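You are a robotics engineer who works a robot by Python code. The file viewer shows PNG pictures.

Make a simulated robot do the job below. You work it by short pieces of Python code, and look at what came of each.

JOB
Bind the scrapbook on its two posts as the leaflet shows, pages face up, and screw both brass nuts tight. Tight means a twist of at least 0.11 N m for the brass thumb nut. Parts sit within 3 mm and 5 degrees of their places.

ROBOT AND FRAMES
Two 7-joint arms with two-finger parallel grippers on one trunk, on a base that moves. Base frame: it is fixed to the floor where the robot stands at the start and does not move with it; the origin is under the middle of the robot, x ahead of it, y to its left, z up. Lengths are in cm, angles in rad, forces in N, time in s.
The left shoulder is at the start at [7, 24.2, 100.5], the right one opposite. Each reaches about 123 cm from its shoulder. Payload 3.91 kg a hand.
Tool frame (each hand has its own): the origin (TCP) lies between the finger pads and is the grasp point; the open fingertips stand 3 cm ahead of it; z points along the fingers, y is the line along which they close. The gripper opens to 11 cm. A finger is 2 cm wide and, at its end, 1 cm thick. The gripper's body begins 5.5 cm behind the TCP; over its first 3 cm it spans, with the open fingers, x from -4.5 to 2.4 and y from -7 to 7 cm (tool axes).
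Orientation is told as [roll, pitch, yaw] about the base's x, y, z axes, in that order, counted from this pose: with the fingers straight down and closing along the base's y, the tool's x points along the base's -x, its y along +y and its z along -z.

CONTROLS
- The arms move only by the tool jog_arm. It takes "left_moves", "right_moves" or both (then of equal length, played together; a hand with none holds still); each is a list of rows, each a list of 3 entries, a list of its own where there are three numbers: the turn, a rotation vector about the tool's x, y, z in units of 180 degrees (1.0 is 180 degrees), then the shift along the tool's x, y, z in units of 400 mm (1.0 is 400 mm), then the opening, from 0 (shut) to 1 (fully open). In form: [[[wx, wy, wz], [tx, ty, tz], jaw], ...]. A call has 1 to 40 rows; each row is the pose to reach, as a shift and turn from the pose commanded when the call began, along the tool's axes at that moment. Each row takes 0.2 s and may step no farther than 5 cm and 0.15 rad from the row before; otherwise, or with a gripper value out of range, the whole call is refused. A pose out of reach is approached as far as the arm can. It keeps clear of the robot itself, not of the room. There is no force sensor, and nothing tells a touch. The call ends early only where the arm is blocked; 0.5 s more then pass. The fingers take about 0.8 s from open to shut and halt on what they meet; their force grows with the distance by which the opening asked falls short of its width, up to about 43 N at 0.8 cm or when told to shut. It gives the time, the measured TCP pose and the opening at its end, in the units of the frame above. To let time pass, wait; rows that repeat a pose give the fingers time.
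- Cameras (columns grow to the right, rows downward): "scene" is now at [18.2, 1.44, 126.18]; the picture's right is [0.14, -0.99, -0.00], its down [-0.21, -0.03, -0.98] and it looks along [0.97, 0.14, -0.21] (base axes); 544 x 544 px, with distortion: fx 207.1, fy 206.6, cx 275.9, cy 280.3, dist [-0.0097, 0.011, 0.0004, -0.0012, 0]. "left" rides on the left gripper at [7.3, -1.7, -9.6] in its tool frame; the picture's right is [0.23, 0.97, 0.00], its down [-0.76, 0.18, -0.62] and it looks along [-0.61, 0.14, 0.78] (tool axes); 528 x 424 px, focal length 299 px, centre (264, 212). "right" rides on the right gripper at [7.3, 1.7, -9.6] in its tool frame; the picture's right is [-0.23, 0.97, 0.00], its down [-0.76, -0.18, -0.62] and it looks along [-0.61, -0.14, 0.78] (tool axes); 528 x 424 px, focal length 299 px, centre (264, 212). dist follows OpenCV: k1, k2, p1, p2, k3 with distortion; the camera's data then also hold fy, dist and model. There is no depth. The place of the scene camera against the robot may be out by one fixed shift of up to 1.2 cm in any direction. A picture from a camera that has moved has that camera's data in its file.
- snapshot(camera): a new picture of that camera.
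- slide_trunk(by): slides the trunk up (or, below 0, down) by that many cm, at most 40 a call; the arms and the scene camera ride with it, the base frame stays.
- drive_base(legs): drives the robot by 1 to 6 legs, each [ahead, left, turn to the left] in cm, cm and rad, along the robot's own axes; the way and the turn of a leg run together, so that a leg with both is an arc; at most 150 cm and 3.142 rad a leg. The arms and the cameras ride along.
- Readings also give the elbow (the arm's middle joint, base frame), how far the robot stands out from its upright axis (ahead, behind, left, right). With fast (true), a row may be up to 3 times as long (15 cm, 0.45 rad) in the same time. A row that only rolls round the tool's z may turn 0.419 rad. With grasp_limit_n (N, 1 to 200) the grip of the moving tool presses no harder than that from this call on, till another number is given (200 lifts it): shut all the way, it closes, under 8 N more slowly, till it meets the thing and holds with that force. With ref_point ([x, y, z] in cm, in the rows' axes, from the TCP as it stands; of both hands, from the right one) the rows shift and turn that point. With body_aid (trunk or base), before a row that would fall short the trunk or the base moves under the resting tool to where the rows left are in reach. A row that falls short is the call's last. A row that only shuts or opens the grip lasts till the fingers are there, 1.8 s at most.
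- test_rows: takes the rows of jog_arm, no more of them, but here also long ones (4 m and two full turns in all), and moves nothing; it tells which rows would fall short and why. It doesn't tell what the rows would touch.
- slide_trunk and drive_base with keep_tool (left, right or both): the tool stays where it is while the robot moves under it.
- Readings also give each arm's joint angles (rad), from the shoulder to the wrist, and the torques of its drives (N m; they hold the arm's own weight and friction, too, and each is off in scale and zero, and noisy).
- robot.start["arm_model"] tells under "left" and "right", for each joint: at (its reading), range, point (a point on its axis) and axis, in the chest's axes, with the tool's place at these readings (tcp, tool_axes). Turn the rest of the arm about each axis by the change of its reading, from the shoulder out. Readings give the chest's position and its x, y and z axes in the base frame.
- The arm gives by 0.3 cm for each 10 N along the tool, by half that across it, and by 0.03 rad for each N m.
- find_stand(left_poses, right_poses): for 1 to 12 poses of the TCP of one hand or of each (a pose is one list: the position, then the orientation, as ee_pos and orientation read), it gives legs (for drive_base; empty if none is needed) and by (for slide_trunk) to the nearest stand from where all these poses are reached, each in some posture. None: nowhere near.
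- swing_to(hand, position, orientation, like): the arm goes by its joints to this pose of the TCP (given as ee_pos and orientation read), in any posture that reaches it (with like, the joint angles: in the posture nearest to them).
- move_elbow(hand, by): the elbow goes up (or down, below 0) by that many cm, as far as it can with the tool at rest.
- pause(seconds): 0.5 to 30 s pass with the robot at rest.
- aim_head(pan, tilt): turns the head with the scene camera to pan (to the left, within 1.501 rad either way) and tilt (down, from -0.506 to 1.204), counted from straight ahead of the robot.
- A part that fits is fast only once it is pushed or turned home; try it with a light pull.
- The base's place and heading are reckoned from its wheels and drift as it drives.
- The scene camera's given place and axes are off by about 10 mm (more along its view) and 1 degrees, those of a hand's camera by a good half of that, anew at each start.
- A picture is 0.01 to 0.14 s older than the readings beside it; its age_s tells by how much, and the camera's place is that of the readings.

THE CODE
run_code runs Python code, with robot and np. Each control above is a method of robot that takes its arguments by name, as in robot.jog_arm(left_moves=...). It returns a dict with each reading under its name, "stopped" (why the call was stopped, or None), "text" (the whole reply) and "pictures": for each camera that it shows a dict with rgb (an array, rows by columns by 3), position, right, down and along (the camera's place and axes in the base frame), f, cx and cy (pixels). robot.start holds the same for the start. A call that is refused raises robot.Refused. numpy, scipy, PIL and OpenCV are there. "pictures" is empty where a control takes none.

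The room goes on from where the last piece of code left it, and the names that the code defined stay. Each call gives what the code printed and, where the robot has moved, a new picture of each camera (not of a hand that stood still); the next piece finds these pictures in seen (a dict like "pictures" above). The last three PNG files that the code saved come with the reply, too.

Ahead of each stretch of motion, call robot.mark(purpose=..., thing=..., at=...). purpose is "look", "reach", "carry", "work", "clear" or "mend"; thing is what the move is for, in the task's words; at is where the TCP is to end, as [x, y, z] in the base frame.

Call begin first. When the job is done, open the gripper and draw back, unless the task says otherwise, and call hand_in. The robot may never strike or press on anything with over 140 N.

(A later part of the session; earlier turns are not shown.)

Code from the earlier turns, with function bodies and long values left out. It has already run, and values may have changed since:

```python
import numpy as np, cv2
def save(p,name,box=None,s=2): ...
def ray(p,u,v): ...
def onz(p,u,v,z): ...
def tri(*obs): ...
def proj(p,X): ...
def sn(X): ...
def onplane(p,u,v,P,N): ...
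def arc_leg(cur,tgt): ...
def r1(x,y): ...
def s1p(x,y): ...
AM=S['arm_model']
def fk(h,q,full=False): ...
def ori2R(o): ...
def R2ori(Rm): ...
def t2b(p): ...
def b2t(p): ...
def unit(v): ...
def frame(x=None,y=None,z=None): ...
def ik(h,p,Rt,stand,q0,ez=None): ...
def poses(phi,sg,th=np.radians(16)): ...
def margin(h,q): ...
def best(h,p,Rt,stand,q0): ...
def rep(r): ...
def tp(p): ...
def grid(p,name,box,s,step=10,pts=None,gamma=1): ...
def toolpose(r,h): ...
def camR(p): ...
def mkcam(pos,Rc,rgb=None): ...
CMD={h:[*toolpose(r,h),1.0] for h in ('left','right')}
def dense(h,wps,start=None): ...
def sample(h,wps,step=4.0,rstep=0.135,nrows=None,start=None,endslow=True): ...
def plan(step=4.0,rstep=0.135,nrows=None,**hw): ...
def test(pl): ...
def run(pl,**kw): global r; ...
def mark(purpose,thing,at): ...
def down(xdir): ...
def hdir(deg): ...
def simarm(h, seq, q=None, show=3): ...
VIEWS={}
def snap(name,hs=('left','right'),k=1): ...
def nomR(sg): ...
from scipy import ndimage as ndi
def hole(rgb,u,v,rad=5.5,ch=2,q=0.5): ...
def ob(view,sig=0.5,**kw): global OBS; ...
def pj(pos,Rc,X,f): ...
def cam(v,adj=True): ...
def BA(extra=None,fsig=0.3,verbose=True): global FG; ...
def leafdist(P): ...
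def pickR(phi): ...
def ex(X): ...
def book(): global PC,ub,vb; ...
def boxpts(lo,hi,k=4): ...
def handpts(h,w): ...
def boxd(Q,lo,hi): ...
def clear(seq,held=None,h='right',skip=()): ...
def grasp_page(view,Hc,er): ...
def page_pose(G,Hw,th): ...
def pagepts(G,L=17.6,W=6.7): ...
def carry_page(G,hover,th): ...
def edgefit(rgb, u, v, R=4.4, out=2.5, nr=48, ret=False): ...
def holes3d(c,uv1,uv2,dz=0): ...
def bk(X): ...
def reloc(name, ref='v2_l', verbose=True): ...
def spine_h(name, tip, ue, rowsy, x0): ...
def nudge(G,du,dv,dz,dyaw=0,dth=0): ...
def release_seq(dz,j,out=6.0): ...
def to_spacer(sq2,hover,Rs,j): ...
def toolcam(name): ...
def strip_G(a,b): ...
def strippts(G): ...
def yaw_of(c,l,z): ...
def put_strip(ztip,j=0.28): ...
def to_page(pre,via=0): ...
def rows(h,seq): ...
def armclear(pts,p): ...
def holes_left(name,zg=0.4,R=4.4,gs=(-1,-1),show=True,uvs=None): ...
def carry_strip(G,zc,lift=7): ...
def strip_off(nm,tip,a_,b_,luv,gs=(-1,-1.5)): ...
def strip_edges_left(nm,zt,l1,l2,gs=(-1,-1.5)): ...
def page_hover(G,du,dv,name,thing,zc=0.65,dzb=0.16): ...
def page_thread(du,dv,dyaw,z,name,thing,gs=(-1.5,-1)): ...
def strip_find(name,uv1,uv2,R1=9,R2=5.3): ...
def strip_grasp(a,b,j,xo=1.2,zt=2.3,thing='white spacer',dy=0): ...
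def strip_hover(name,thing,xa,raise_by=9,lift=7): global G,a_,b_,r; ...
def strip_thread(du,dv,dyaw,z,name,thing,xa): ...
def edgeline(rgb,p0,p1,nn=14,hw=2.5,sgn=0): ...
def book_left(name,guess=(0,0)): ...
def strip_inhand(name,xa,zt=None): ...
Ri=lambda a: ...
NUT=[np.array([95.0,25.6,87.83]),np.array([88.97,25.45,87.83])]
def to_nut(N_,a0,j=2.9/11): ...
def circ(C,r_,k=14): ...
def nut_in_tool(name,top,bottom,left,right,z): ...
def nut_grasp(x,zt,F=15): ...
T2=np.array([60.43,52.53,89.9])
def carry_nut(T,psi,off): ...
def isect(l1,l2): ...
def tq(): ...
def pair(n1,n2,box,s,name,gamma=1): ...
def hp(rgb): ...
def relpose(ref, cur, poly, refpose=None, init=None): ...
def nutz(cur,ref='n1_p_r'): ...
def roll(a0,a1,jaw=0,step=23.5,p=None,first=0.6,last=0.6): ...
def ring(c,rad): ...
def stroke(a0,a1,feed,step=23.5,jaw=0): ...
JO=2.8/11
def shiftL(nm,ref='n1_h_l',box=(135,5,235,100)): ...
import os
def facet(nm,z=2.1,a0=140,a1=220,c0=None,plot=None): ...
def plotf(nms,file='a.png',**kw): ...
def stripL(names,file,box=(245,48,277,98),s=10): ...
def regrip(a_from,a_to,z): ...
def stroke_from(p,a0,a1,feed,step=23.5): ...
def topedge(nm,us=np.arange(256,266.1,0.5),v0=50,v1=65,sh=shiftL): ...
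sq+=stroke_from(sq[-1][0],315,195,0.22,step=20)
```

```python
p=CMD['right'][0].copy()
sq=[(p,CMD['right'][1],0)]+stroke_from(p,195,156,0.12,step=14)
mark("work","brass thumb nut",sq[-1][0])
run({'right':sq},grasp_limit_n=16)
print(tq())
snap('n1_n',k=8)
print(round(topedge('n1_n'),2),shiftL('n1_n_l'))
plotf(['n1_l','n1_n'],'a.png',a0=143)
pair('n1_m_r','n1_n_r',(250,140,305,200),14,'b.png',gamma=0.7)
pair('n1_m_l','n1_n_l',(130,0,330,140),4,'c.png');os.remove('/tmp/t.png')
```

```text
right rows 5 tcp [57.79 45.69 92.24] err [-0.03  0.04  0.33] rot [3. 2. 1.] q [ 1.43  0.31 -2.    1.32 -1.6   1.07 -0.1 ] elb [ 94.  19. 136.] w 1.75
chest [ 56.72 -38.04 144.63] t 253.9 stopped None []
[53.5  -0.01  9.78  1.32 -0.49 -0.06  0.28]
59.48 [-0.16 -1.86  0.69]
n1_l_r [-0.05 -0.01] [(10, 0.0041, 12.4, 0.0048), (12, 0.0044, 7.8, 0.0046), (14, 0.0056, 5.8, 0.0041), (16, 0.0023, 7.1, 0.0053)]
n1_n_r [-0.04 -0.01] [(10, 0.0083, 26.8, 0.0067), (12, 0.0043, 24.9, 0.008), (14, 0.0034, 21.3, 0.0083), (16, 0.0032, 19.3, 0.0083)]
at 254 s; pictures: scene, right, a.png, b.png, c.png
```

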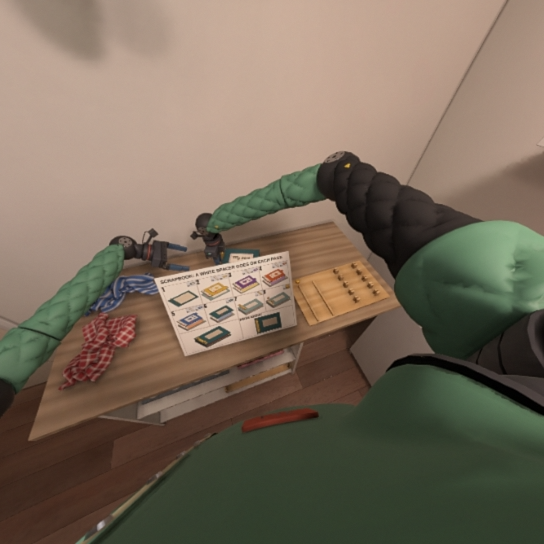

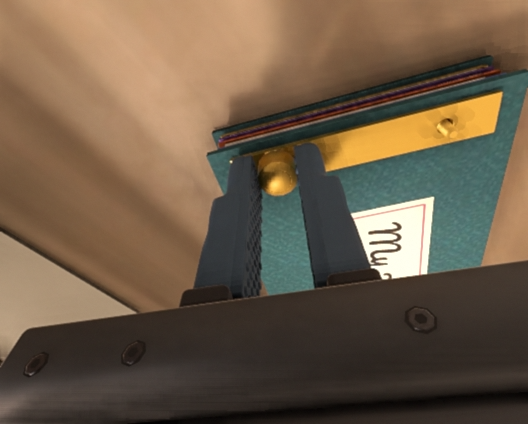

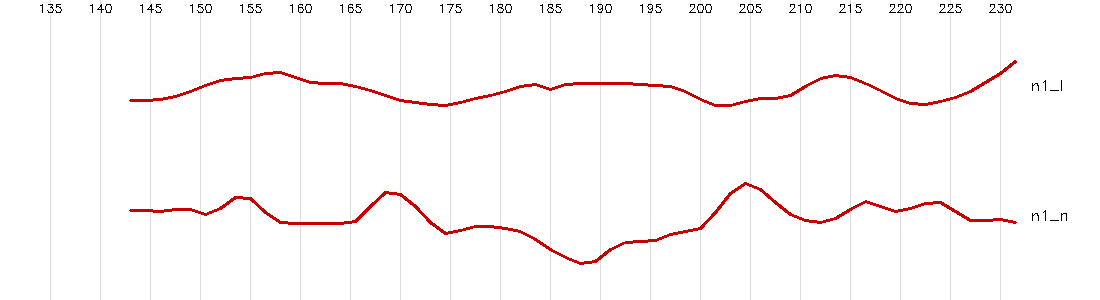

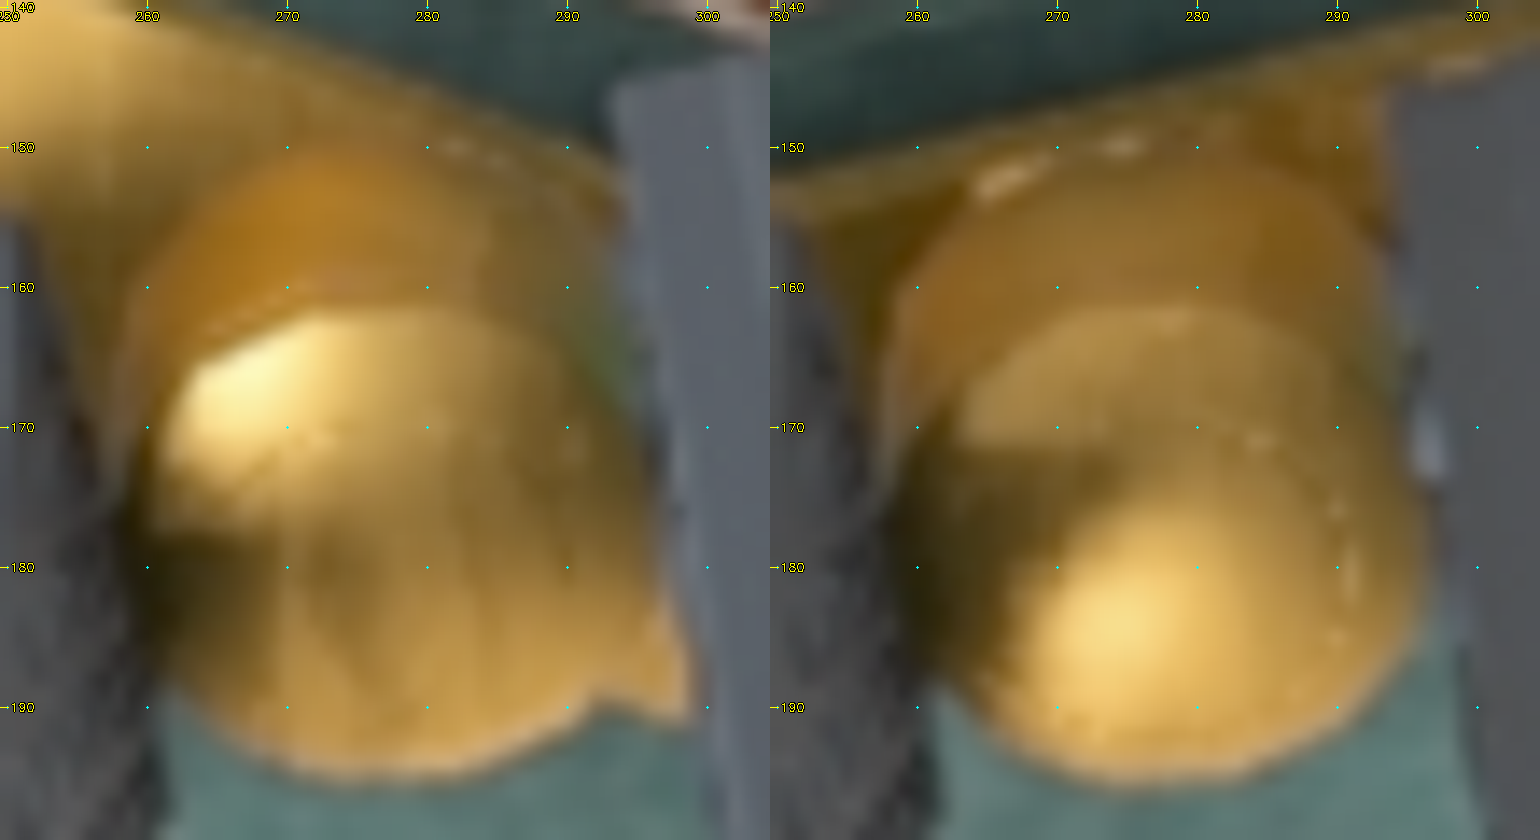

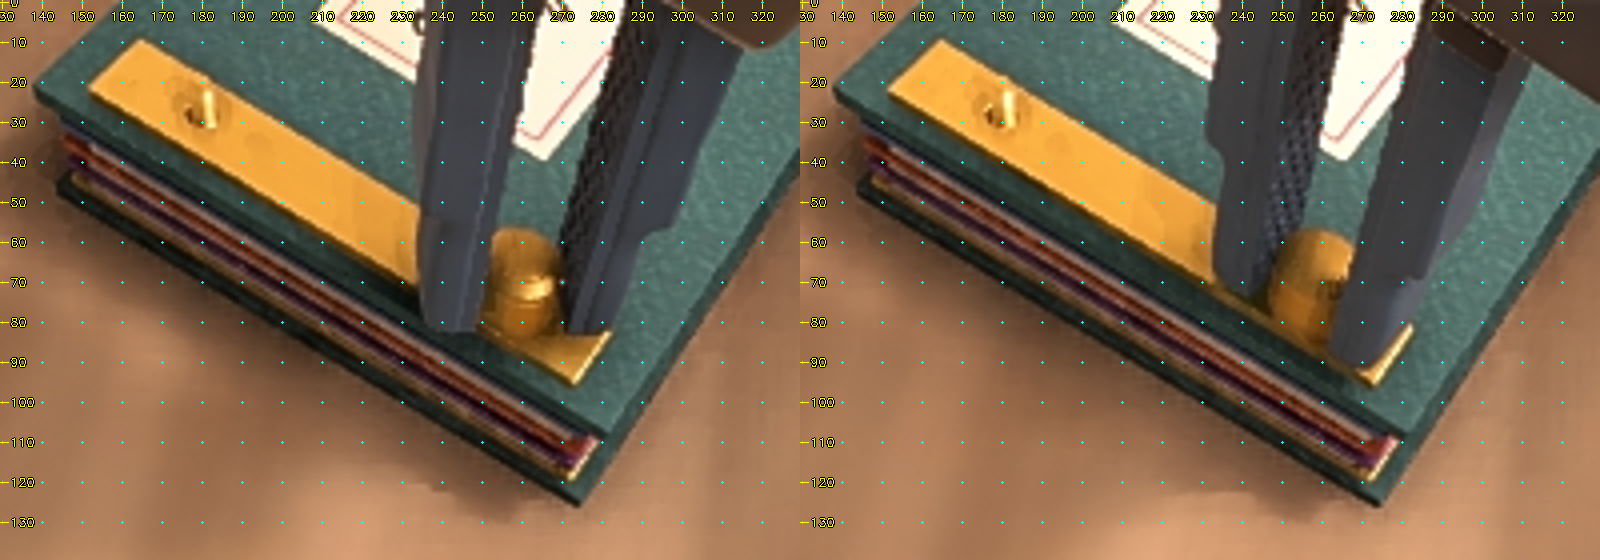

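```python
p=CMD['right'][0].copy()
sq=roll(156,92,0,step=16)
mark("work","brass thumb nut",sq[-1][0])
run({'right':sq})
print(tq())
snap('n1_o',k=8)
print(shiftL('n1_o_l'))
plotf(['n1_n','n1_o'],'a.png',a0=143)
pair('n1_n_r','n1_o_r',(250,140,305,200),14,'b.png',gamma=0.7)
pair('n1_n_l','n1_o_l',(130,0,330,140),4,'c.png');os.remove('/tmp/t.png')
```

```text
right rows 5 tcp [57.87 45.63 92.3 ] err [ 0.05 -0.02  0.39] rot [3. 0. 1.] q [ 1.43  0.32 -1.99  1.33 -1.61  1.08  1.02] elb [ 95.  19. 136.] w 1.75
chest [ 56.76 -38.13 144.4 ] t 255.3 stopped None []
[53.25  0.5   9.2   2.13 -0.52  0.09  0.16]
[-0.14 -2.15  0.72]
n1_n_r [-0.04 -0.01] [(10, 0.0083, 26.8, 0.0067), (12, 0.0043, 24.9, 0.008), (14, 0.0034, 21.3, 0.0083), (16, 0.0032, 19.3, 0.0083)]
n1_o_r [-0.02 -0.04] [(10, 0.0151, 19.4, 0.0133), (12, 0.012, 14.8, 0.0148), (14, 0.0029, 2.0, 0.0168), (16, 0.0084, 0.1, 0.0159)]
at 255 s; pictures: scene, right, a.png, b.png, c.png
```

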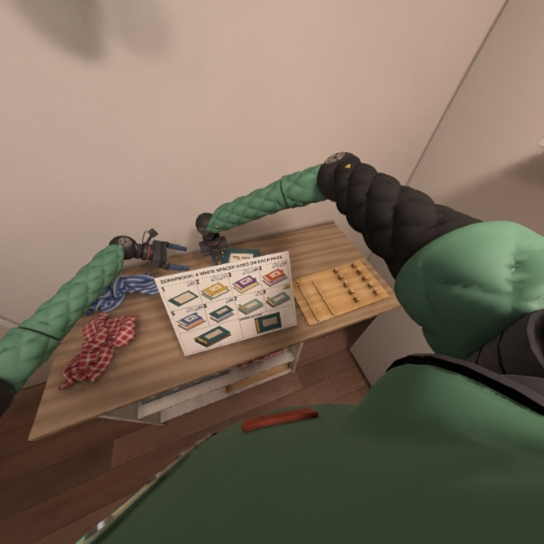

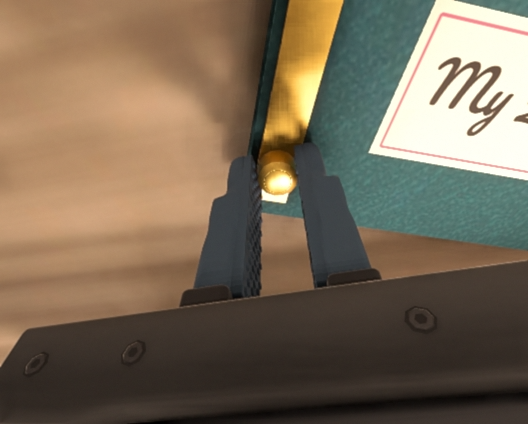

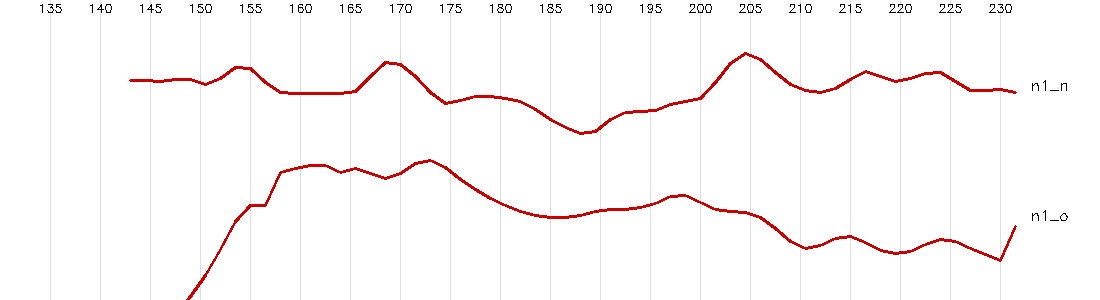

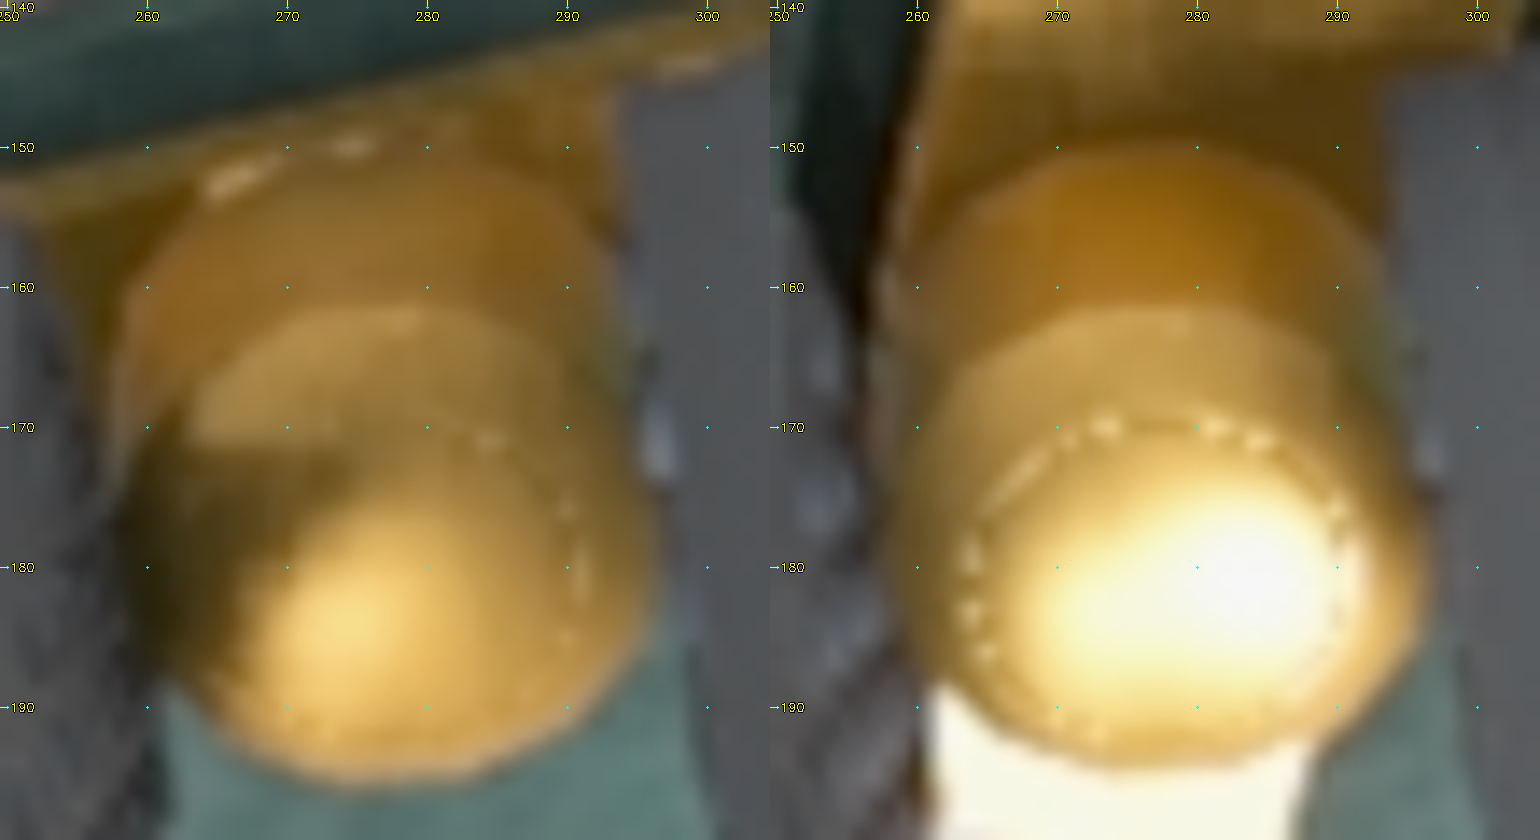

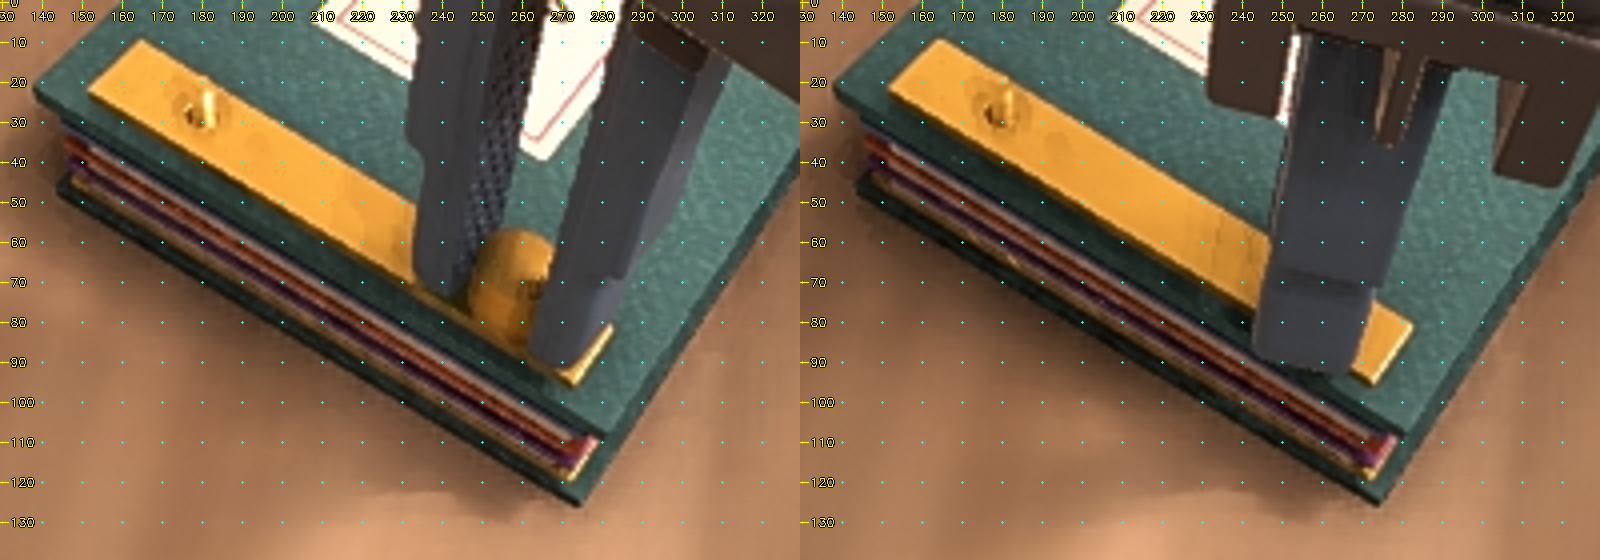

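```python
sq=roll(92,28,0,step=16)
mark("work","brass thumb nut",sq[-1][0])
run({'right':sq})
print(tq())
snap('n1_s',k=8)
print(shiftL('n1_s_l'))
plotf(['n1_n','n1_s'],'a.png',a0=143)
pair('n1_o_r','n1_s_r',(250,140,305,200),14,'b.png',gamma=0.7)
pair('n1_o_l','n1_s_l',(130,0,330,140),4,'c.png');os.remove('/tmp/t.png')
```

```text
right rows 5 tcp [57.83 45.69 92.3 ] err [0.01 0.04 0.39] rot [ 1. -5.  2.] q [ 1.42  0.32 -1.98  1.32 -1.62  1.09  2.14] elb [ 94.  20. 135.] w 1.75
chest [ 56.8  -38.11 144.78] t 256.6 stopped None []
[56.46 -0.84 11.24  3.38 -0.63 -0.11  0.35]
[-0.07 -2.17  0.71]
n1_n_r [-0.04 -0.01] [(10, 0.0083, 26.8, 0.0067), (12, 0.0043, 24.9, 0.008), (14, 0.0034, 21.3, 0.0083), (16, 0.0032, 19.3, 0.0083)]
n1_s_r [-0.04 -0.01] [(10, 0.0034, 28.3, 0.0121), (12, 0.0063, 18.2, 0.0115), (14, 0.0076, 15.8, 0.0111), (16, 0.0025, 18.6, 0.0122)]
at 257 s; pictures: scene, right, a.png, b.png, c.png
```

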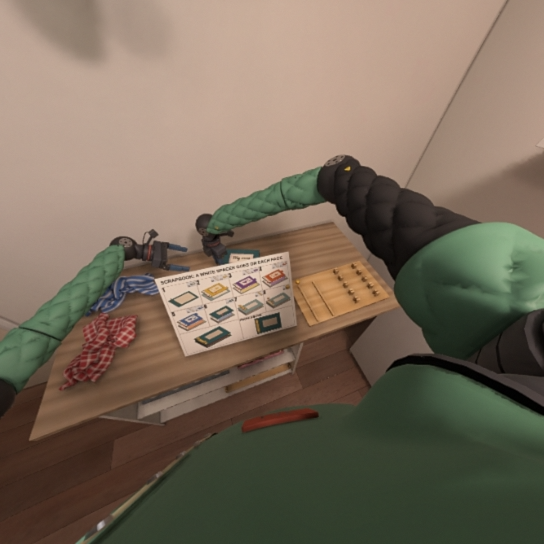

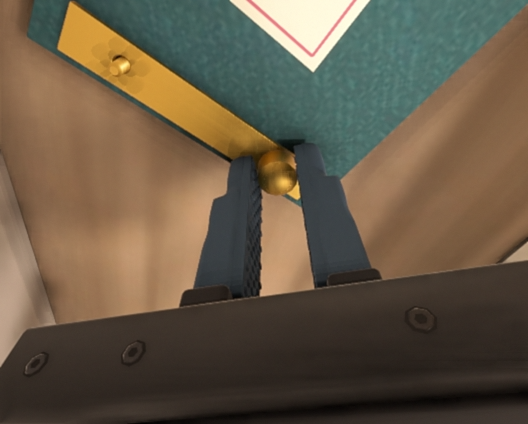

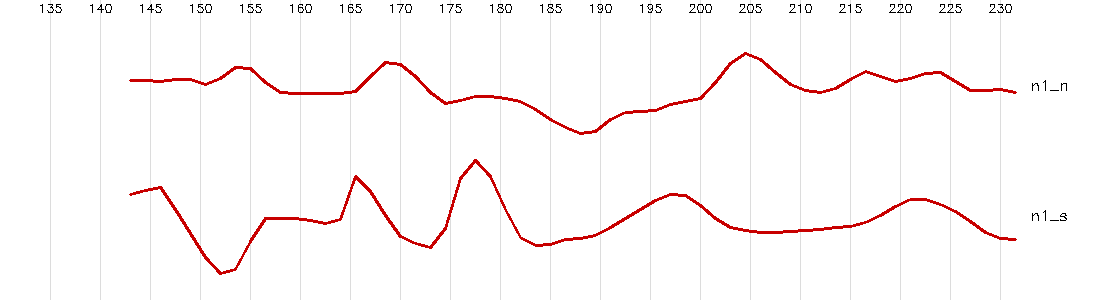

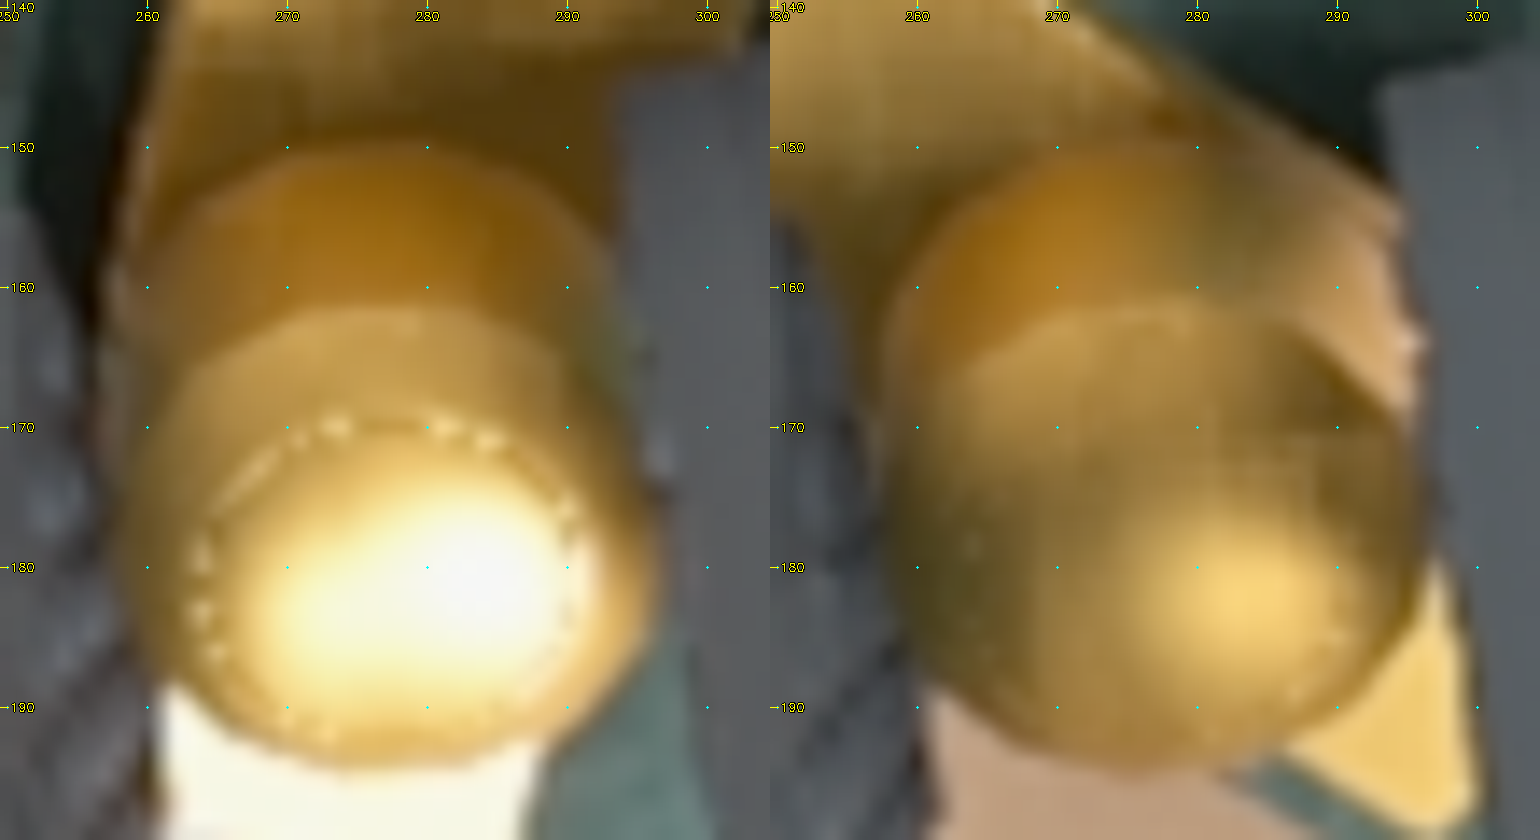

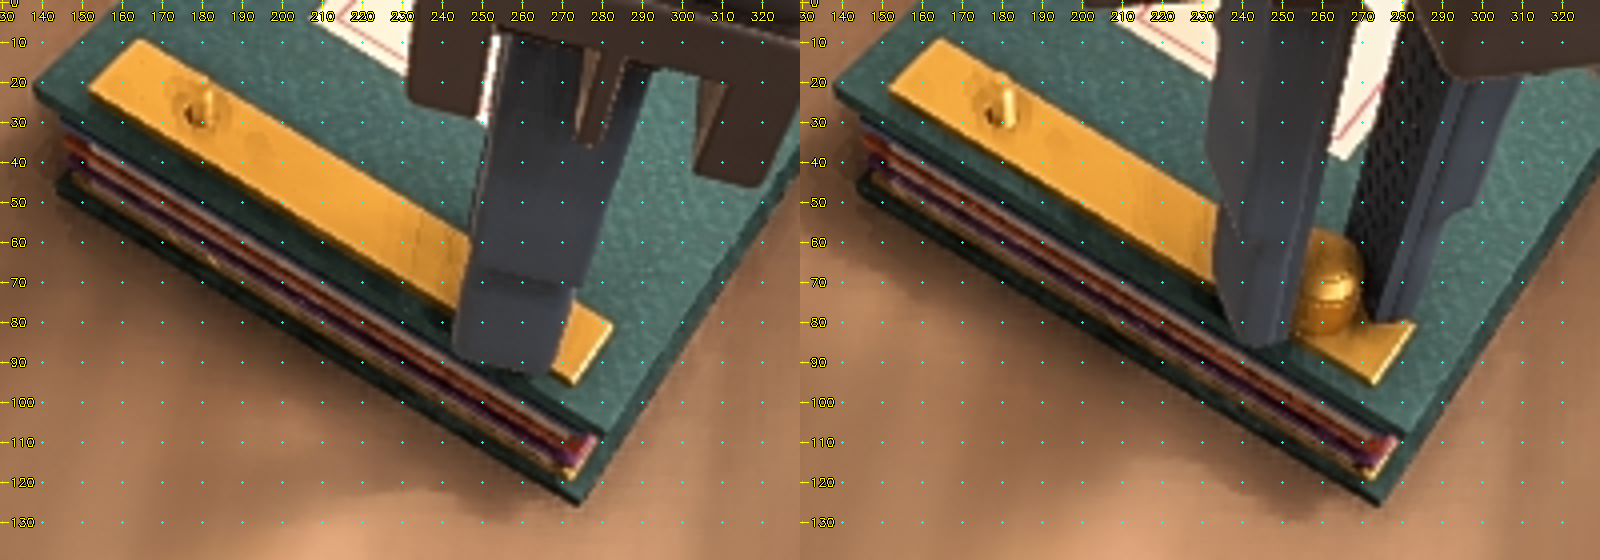

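```python
sq=roll(28,-11,0,step=16)
mark("work","brass thumb nut",sq[-1][0])
run({'right':sq})
print(tq())
snap('n1_t',k=8)
print(shiftL('n1_t_l'),topedge('n1_t'))
plotf(['n1_s','n1_t'],'a.png',a0=135)
pair('n1_s_r','n1_t_r',(250,140,305,200),14,'b.png',gamma=0.7)
stripL(['n1_k','n1_l','n1_t'],'c.png',s=14)
```

```text
right rows 4 tcp [57.79 45.68 92.1 ] err [-0.03  0.03  0.19] rot [ 2. -2. -1.] q [ 1.41  0.32 -1.97  1.32 -1.63  1.09  2.82] elb [ 95.  19. 135.] w 1.69
chest [ 56.75 -37.99 144.69] t 258.4 stopped None []
[56.62  0.04 11.98  1.9  -0.31 -0.03  0.11]
[-0.01 -2.39  0.73] 59.631604891887164
n1_s_r [-0.04 -0.01] [(10, 0.0028, 28.8, 0.0119), (12, 0.0061, 18.6, 0.0113), (14, 0.0076, 15.4, 0.0109), (16, 0.0016, 18.9, 0.012)]
n1_t_r [-0.09 -0.01] [(10, 0.0012, 3.0, 0.006), (12, 0.0036, 27.3, 0.0056), (14, 0.0056, 22.1, 0.0046), (16, 0.0033, 17.7, 0.0056)]
n1_k [ 0.01 -2.08  0.36]
n1_l [-0.   -2.23  0.5 ]
n1_t [-0.01 -2.39  0.73]
at 258 s; pictures: scene, right, a.png, b.png, c.png
```

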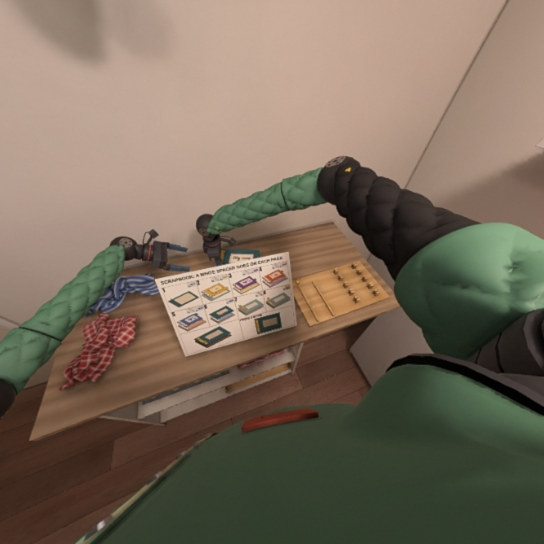

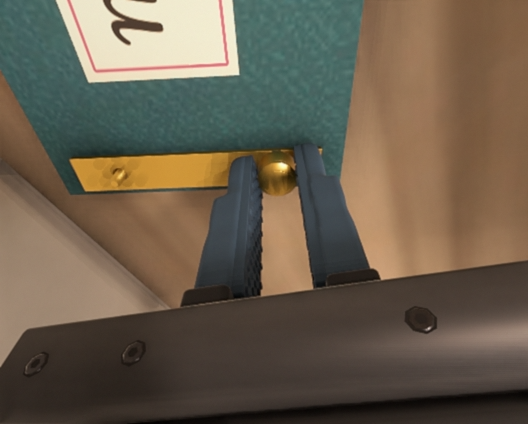

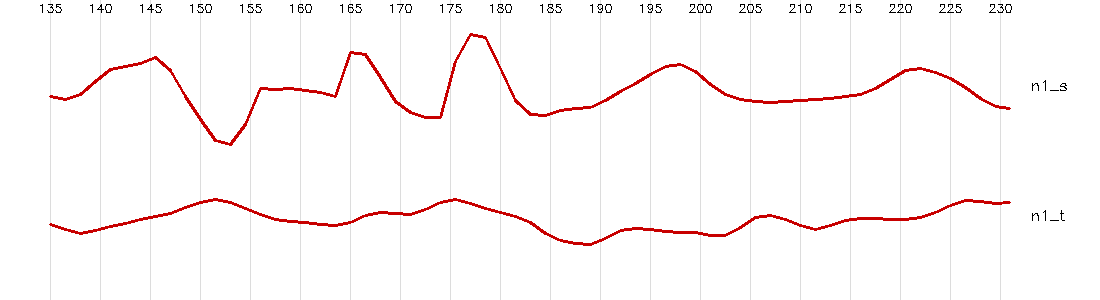

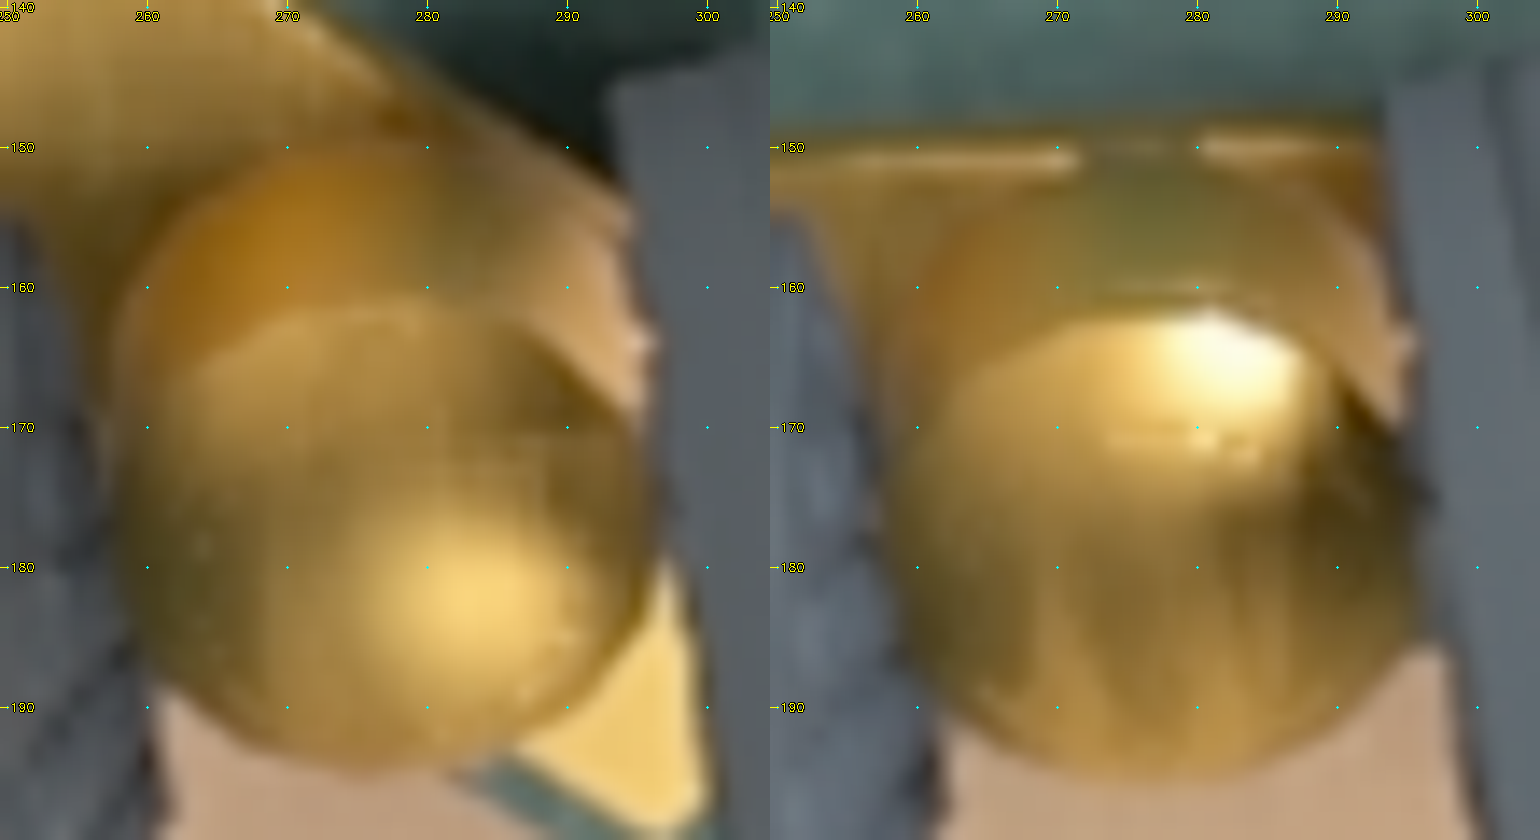

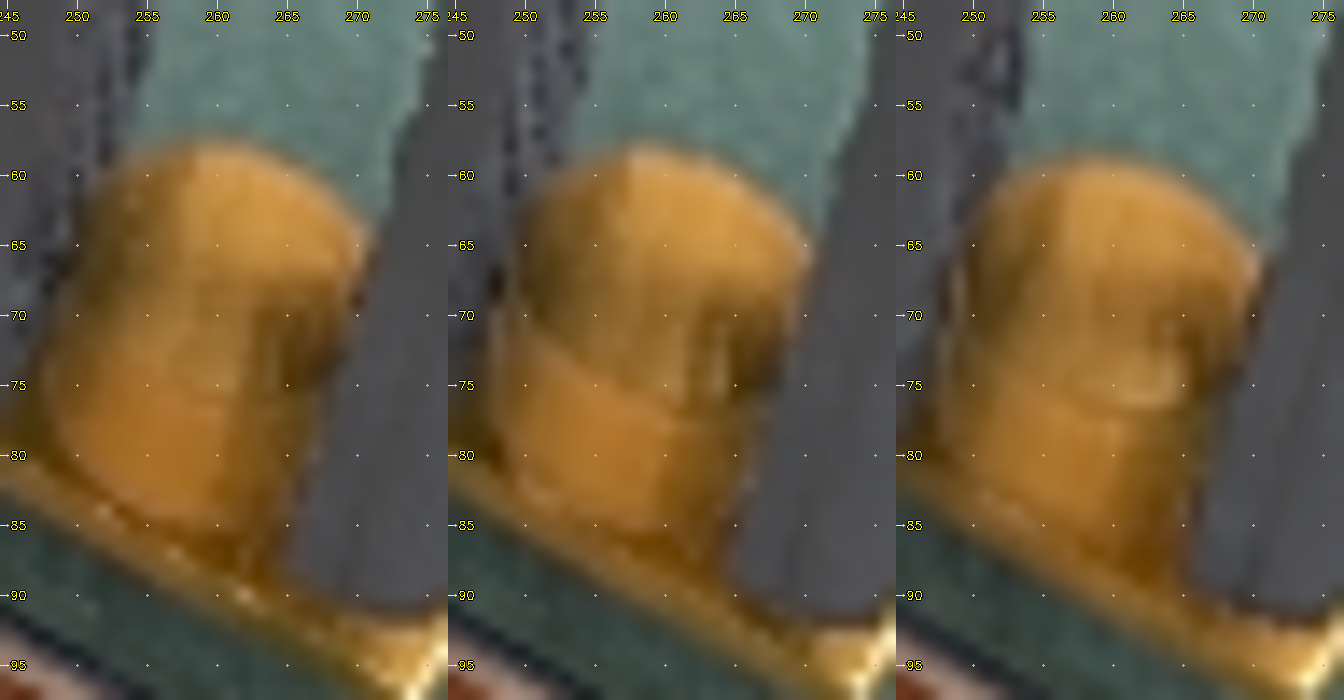

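```python
p=CMD['right'][0].copy()
mark("work","brass thumb nut",p)
run({'right':[(p,down(hdir(-15)),0),(p,down(hdir(-19)),0)]})
print(tq())
snap('n1_u',k=8)
print(shiftL('n1_u_l'),topedge('n1_u'))
plotf(['n1_t','n1_u'],'a.png',a0=135)
pair('n1_t_r','n1_u_r',(250,140,305,200),14,'b.png',gamma=0.7);os.remove('/tmp/t.png')
```

```text
right rows 2 tcp [57.79 45.68 92.08] err [-0.03  0.03  0.17] rot [ 1. -4.  2.] q [ 1.41  0.32 -1.97  1.32 -1.63  1.1   2.96] elb [ 95.  19. 135.] w 1.73
chest [ 56.79 -38.01 144.69] t 259.2 stopped None []
[54.67 -2.16 10.68  3.51  0.    0.03  0.15]
[-0.08 -1.76  0.68] 59.73379675480471
n1_t_r [-0.09 -0.01] [(10, 0.0012, 3.0, 0.006), (12, 0.0036, 27.3, 0.0056), (14, 0.0056, 22.1, 0.0046), (16, 0.0033, 17.7, 0.0056)]
n1_u_r [-0.1  -0.01] [(10, 0.0021, 2.7, 0.0074), (12, 0.0037, 12.9, 0.0071), (14, 0.0086, 13.6, 0.0045), (16, 0.0077, 12.5, 0.0052)]
at 259 s; pictures: scene, right, a.png, b.png
```

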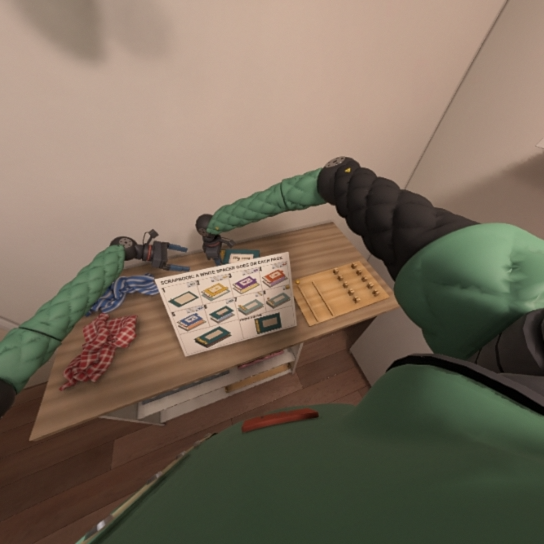

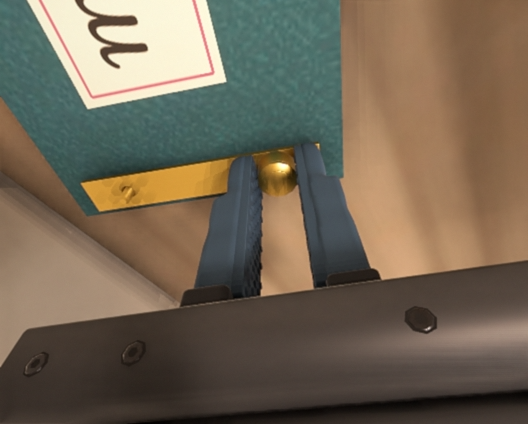

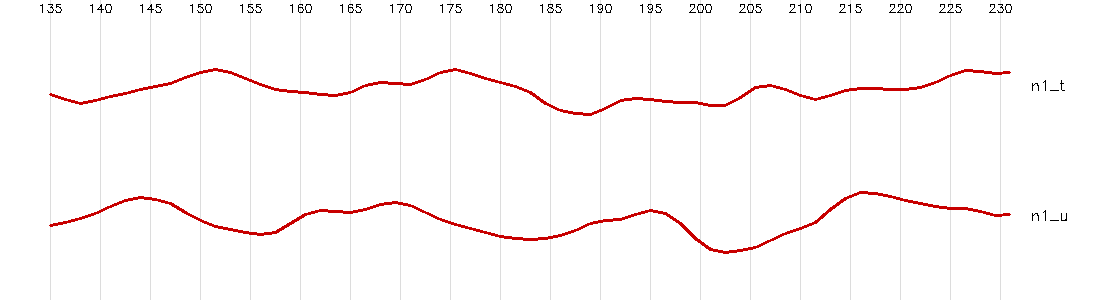

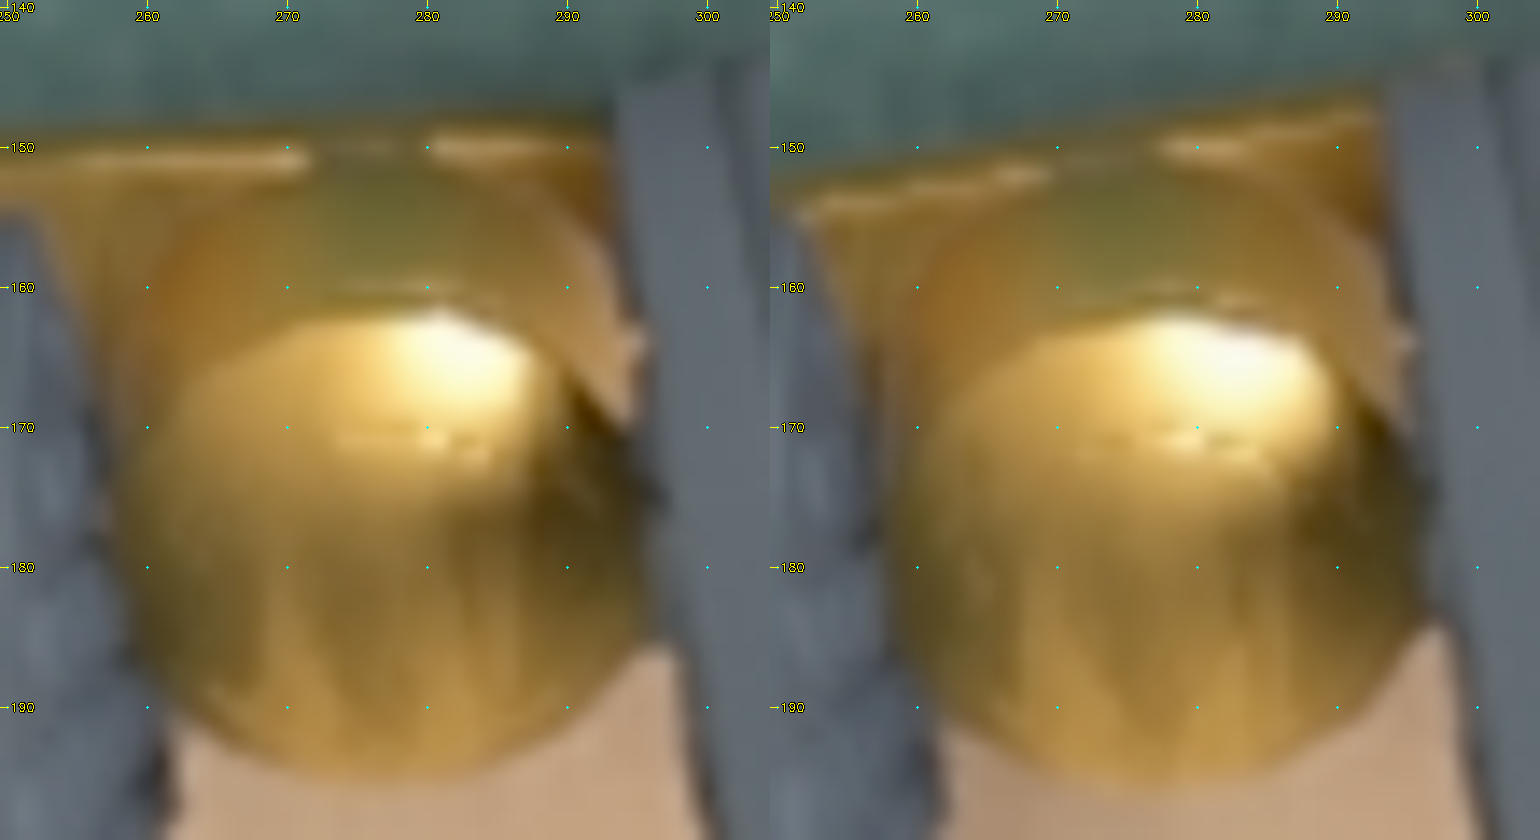

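```python
for a in range(330,120,-10):
    Rt=down(hdir(a));p=np.r_[T2[:2],92.3]
    print(a,{k:round(60.5-((Q@Rt.T+p)[:,1].max()),1) for k,Q in handpts('right',2.8).items()})
print(NUT)
```

```text
330 {'body': np.float64(1.7), 'cam': np.float64(11.3), 'wrist': np.float64(2.9), 'fing': np.float64(4.8)}
320 {'body': np.float64(1.9), 'cam': np.float64(12.2), 'wrist': np.float64(2.7), 'fing': np.float64(5.0)}
310 {'body': np.float64(2.3), 'cam': np.float64(13.0), 'wrist': np.float64(2.7), 'fing': np.float64(5.2)}
300 {'body': np.float64(2.9), 'cam': np.float64(13.7), 'wrist': np.float64(2.9), 'fing': np.float64(5.6)}
290 {'body': np.float64(3.1), 'cam': np.float64(14.1), 'wrist': np.float64(2.8), 'fing': np.float64(6.0)}
280 {'body': np.float64(3.2), 'cam': np.float64(14.3), 'wrist': np.float64(2.9), 'fing': np.float64(6.4)}
270 {'body': np.float64(3.5), 'cam': np.float64(13.9), 'wrist': np.float64(3.1), 'fing': np.float64(7.0)}
260 {'body': np.float64(3.2), 'cam': np.float64(13.3), 'wrist': np.float64(2.9), 'fing': np.float64(6.4)}
250 {'body': np.float64(3.1), 'cam': np.float64(12.5), 'wrist': np.float64(2.8), 'fing': np.float64(6.0)}
240 {'body': np.float64(2.9), 'cam': np.float64(11.7), 'wrist': np.float64(2.9), 'fing': np.float64(5.6)}
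230 {'body': np.float64(2.3), 'cam': np.float64(10.7), 'wrist': np.float64(2.7), 'fing': np.float64(5.2)}
220 {'body': np.float64(1.9), 'cam': np.float64(9.6), 'wrist': np.float64(2.7), 'fing': np.float64(5.0)}
210 {'body': np.float64(1.7), 'cam': np.float64(8.5), 'wrist': np.float64(2.9), 'fing': np.float64(4.8)}
200 {'body': np.float64(1.6), 'cam': np.float64(7.3), 'wrist': np.float64(2.8), 'fing': np.float64(4.7)}
190 {'body': np.float64(1.7), 'cam': np.float64(6.0), 'wrist': np.float64(2.9), 'fing': np.float64(4.7)}
180 {'body': np.float64(2.1), 'cam': np.float64(4.3), 'wrist': np.float64(3.1), 'fing': np.float64(4.9)}
170 {'body': np.float64(1.7), 'cam': np.float64(2.7), 'wrist': np.float64(2.9), 'fing': np.float64(4.7)}
160 {'body': np.float64(1.6), 'cam': np.float64(1.2), 'wrist': np.float64(2.8), 'fing': np.float64(4.7)}
150 {'body': np.float64(1.7), 'cam': np.float64(-0.1), 'wrist': np.float64(2.9), 'fing': np.float64(4.8)}
140 {'body': np.float64(1.9), 'cam': np.float64(-1.1), 'wrist': np.float64(2.7), 'fing': np.float64(5.0)}
130 {'body': np.float64(2.3), 'cam': np.float64(-1.8), 'wrist': np.float64(2.7), 'fing': np.float64(5.2)}
[array([95.  , 25.6 , 87.83]), array([88.97, 25.45, 87.83])]
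at 259 s; pictures: none, as the robot has not moved
```

```python
N2=NUT[1];p0=CMD['right'][0].copy();hv=np.r_[N2[:2],92.0];J2=2.9/11
Ri=lambda a: down(hdir(-19+109*a))
save_=[x.copy() if hasattr(x,'copy') else x for x in CMD['right']]
CMD['right'][2]=J2
wps=[(p0+[0,0,2.8],Ri(0.02),J2),(p0+[6,-1.5,6.8],Ri(0.15),J2),([76,42,99.5],Ri(0.45),J2),([89,34,99],Ri(0.78),J2),(hv+[0,1,3],Ri(0.97),J2),(hv,Ri(1),J2)]
pl=plan(right=wps,rstep=0.14)
CMD['right']=save_
pl['right']=[(p0,CMD['right'][1],J2)]+pl['right']
print(len(pl['right']));clear(pl['right']);simarm('right',pl['right']);test(pl)
```

```text
18
{'table-fing': (2.8, 0)}
0 [57.8 45.7 91.9] res 0.0 [ 1.39  0.32 -1.97  1.33 -1.62  1.09  2.96] elb [ 94.  21. 134.] wr [ 58.  46. 111.] [15.3, 99.0]
3 [62.7 44.4 98.5] res 0.0 [ 1.48  0.44 -1.97  1.48 -1.61  1.14  2.72] elb [101.  19. 139.] wr [ 63.  44. 117.] [18.6, 99.0]
6 [71.5 42.9 99.4] res 0.0 [ 1.51  0.58 -1.99  1.57 -1.62  1.12  2.28] elb [108.  16. 140.] wr [ 71.  43. 118.] [18.6, 99.0]
9 [80.4 40.5 99.5] res 0.0 [ 1.53  0.73 -2.03  1.66 -1.64  1.1   1.82] elb [114.  12. 141.] wr [ 80.  41. 118.] [18.7, 99.0]
12 [88.8 35.  99.1] res 0.0 [ 1.56  0.9  -2.08  1.78 -1.69  1.07  1.39] elb [121.   5. 142.] wr [ 89.  35. 118.] [17.3, 99.0]
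15 [89.  26.8 95.5] res 0.0 [ 1.54  0.96 -2.15  1.93 -1.82  1.02  1.13] elb [123.   3. 141.] wr [ 89.  27. 114.] [10.8, 99.0]
17 [89.  25.4 92. ] res 0.0 [ 1.5   0.95 -2.18  1.92 -1.87  0.97  1.07] elb [123.   3. 140.] wr [ 89.  25. 111.] [10.5, 99.0]
at 259 s; pictures: scene
```

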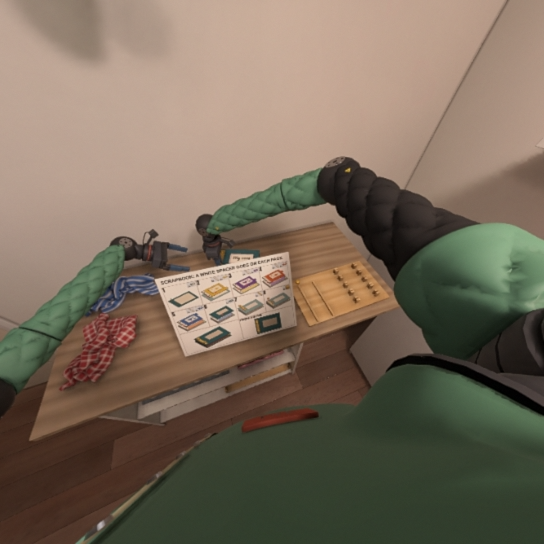

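```python
mark("reach","second brass thumb nut",hv)
run(pl)
snap('n2_h',k=3)
tc=toolcam('n2_h_r');cR=cam('n2_h_r')
print(proj(cR,N2))
grid(VIEWS['n2_h_r'],'a.png',(235,110,315,200),10,step=5,pts=proj(cR,N2))
grid(VIEWS['n2_h_l'],'b.png',(130,0,330,140),6)
```

```text
right rows 18 tcp [89.   25.5  92.12] err [0.03 0.05 0.12] rot [ 3. -1.  1.] q [ 1.51  0.95 -2.16  1.92 -1.87  0.98  1.08] elb [123.   1. 140.] w 2.88
chest [ 57.18 -38.29 144.25] t 264.3 stopped None []
[[274.94 155.31]]
at 264 s; pictures: scene, right, a.png, b.png
```

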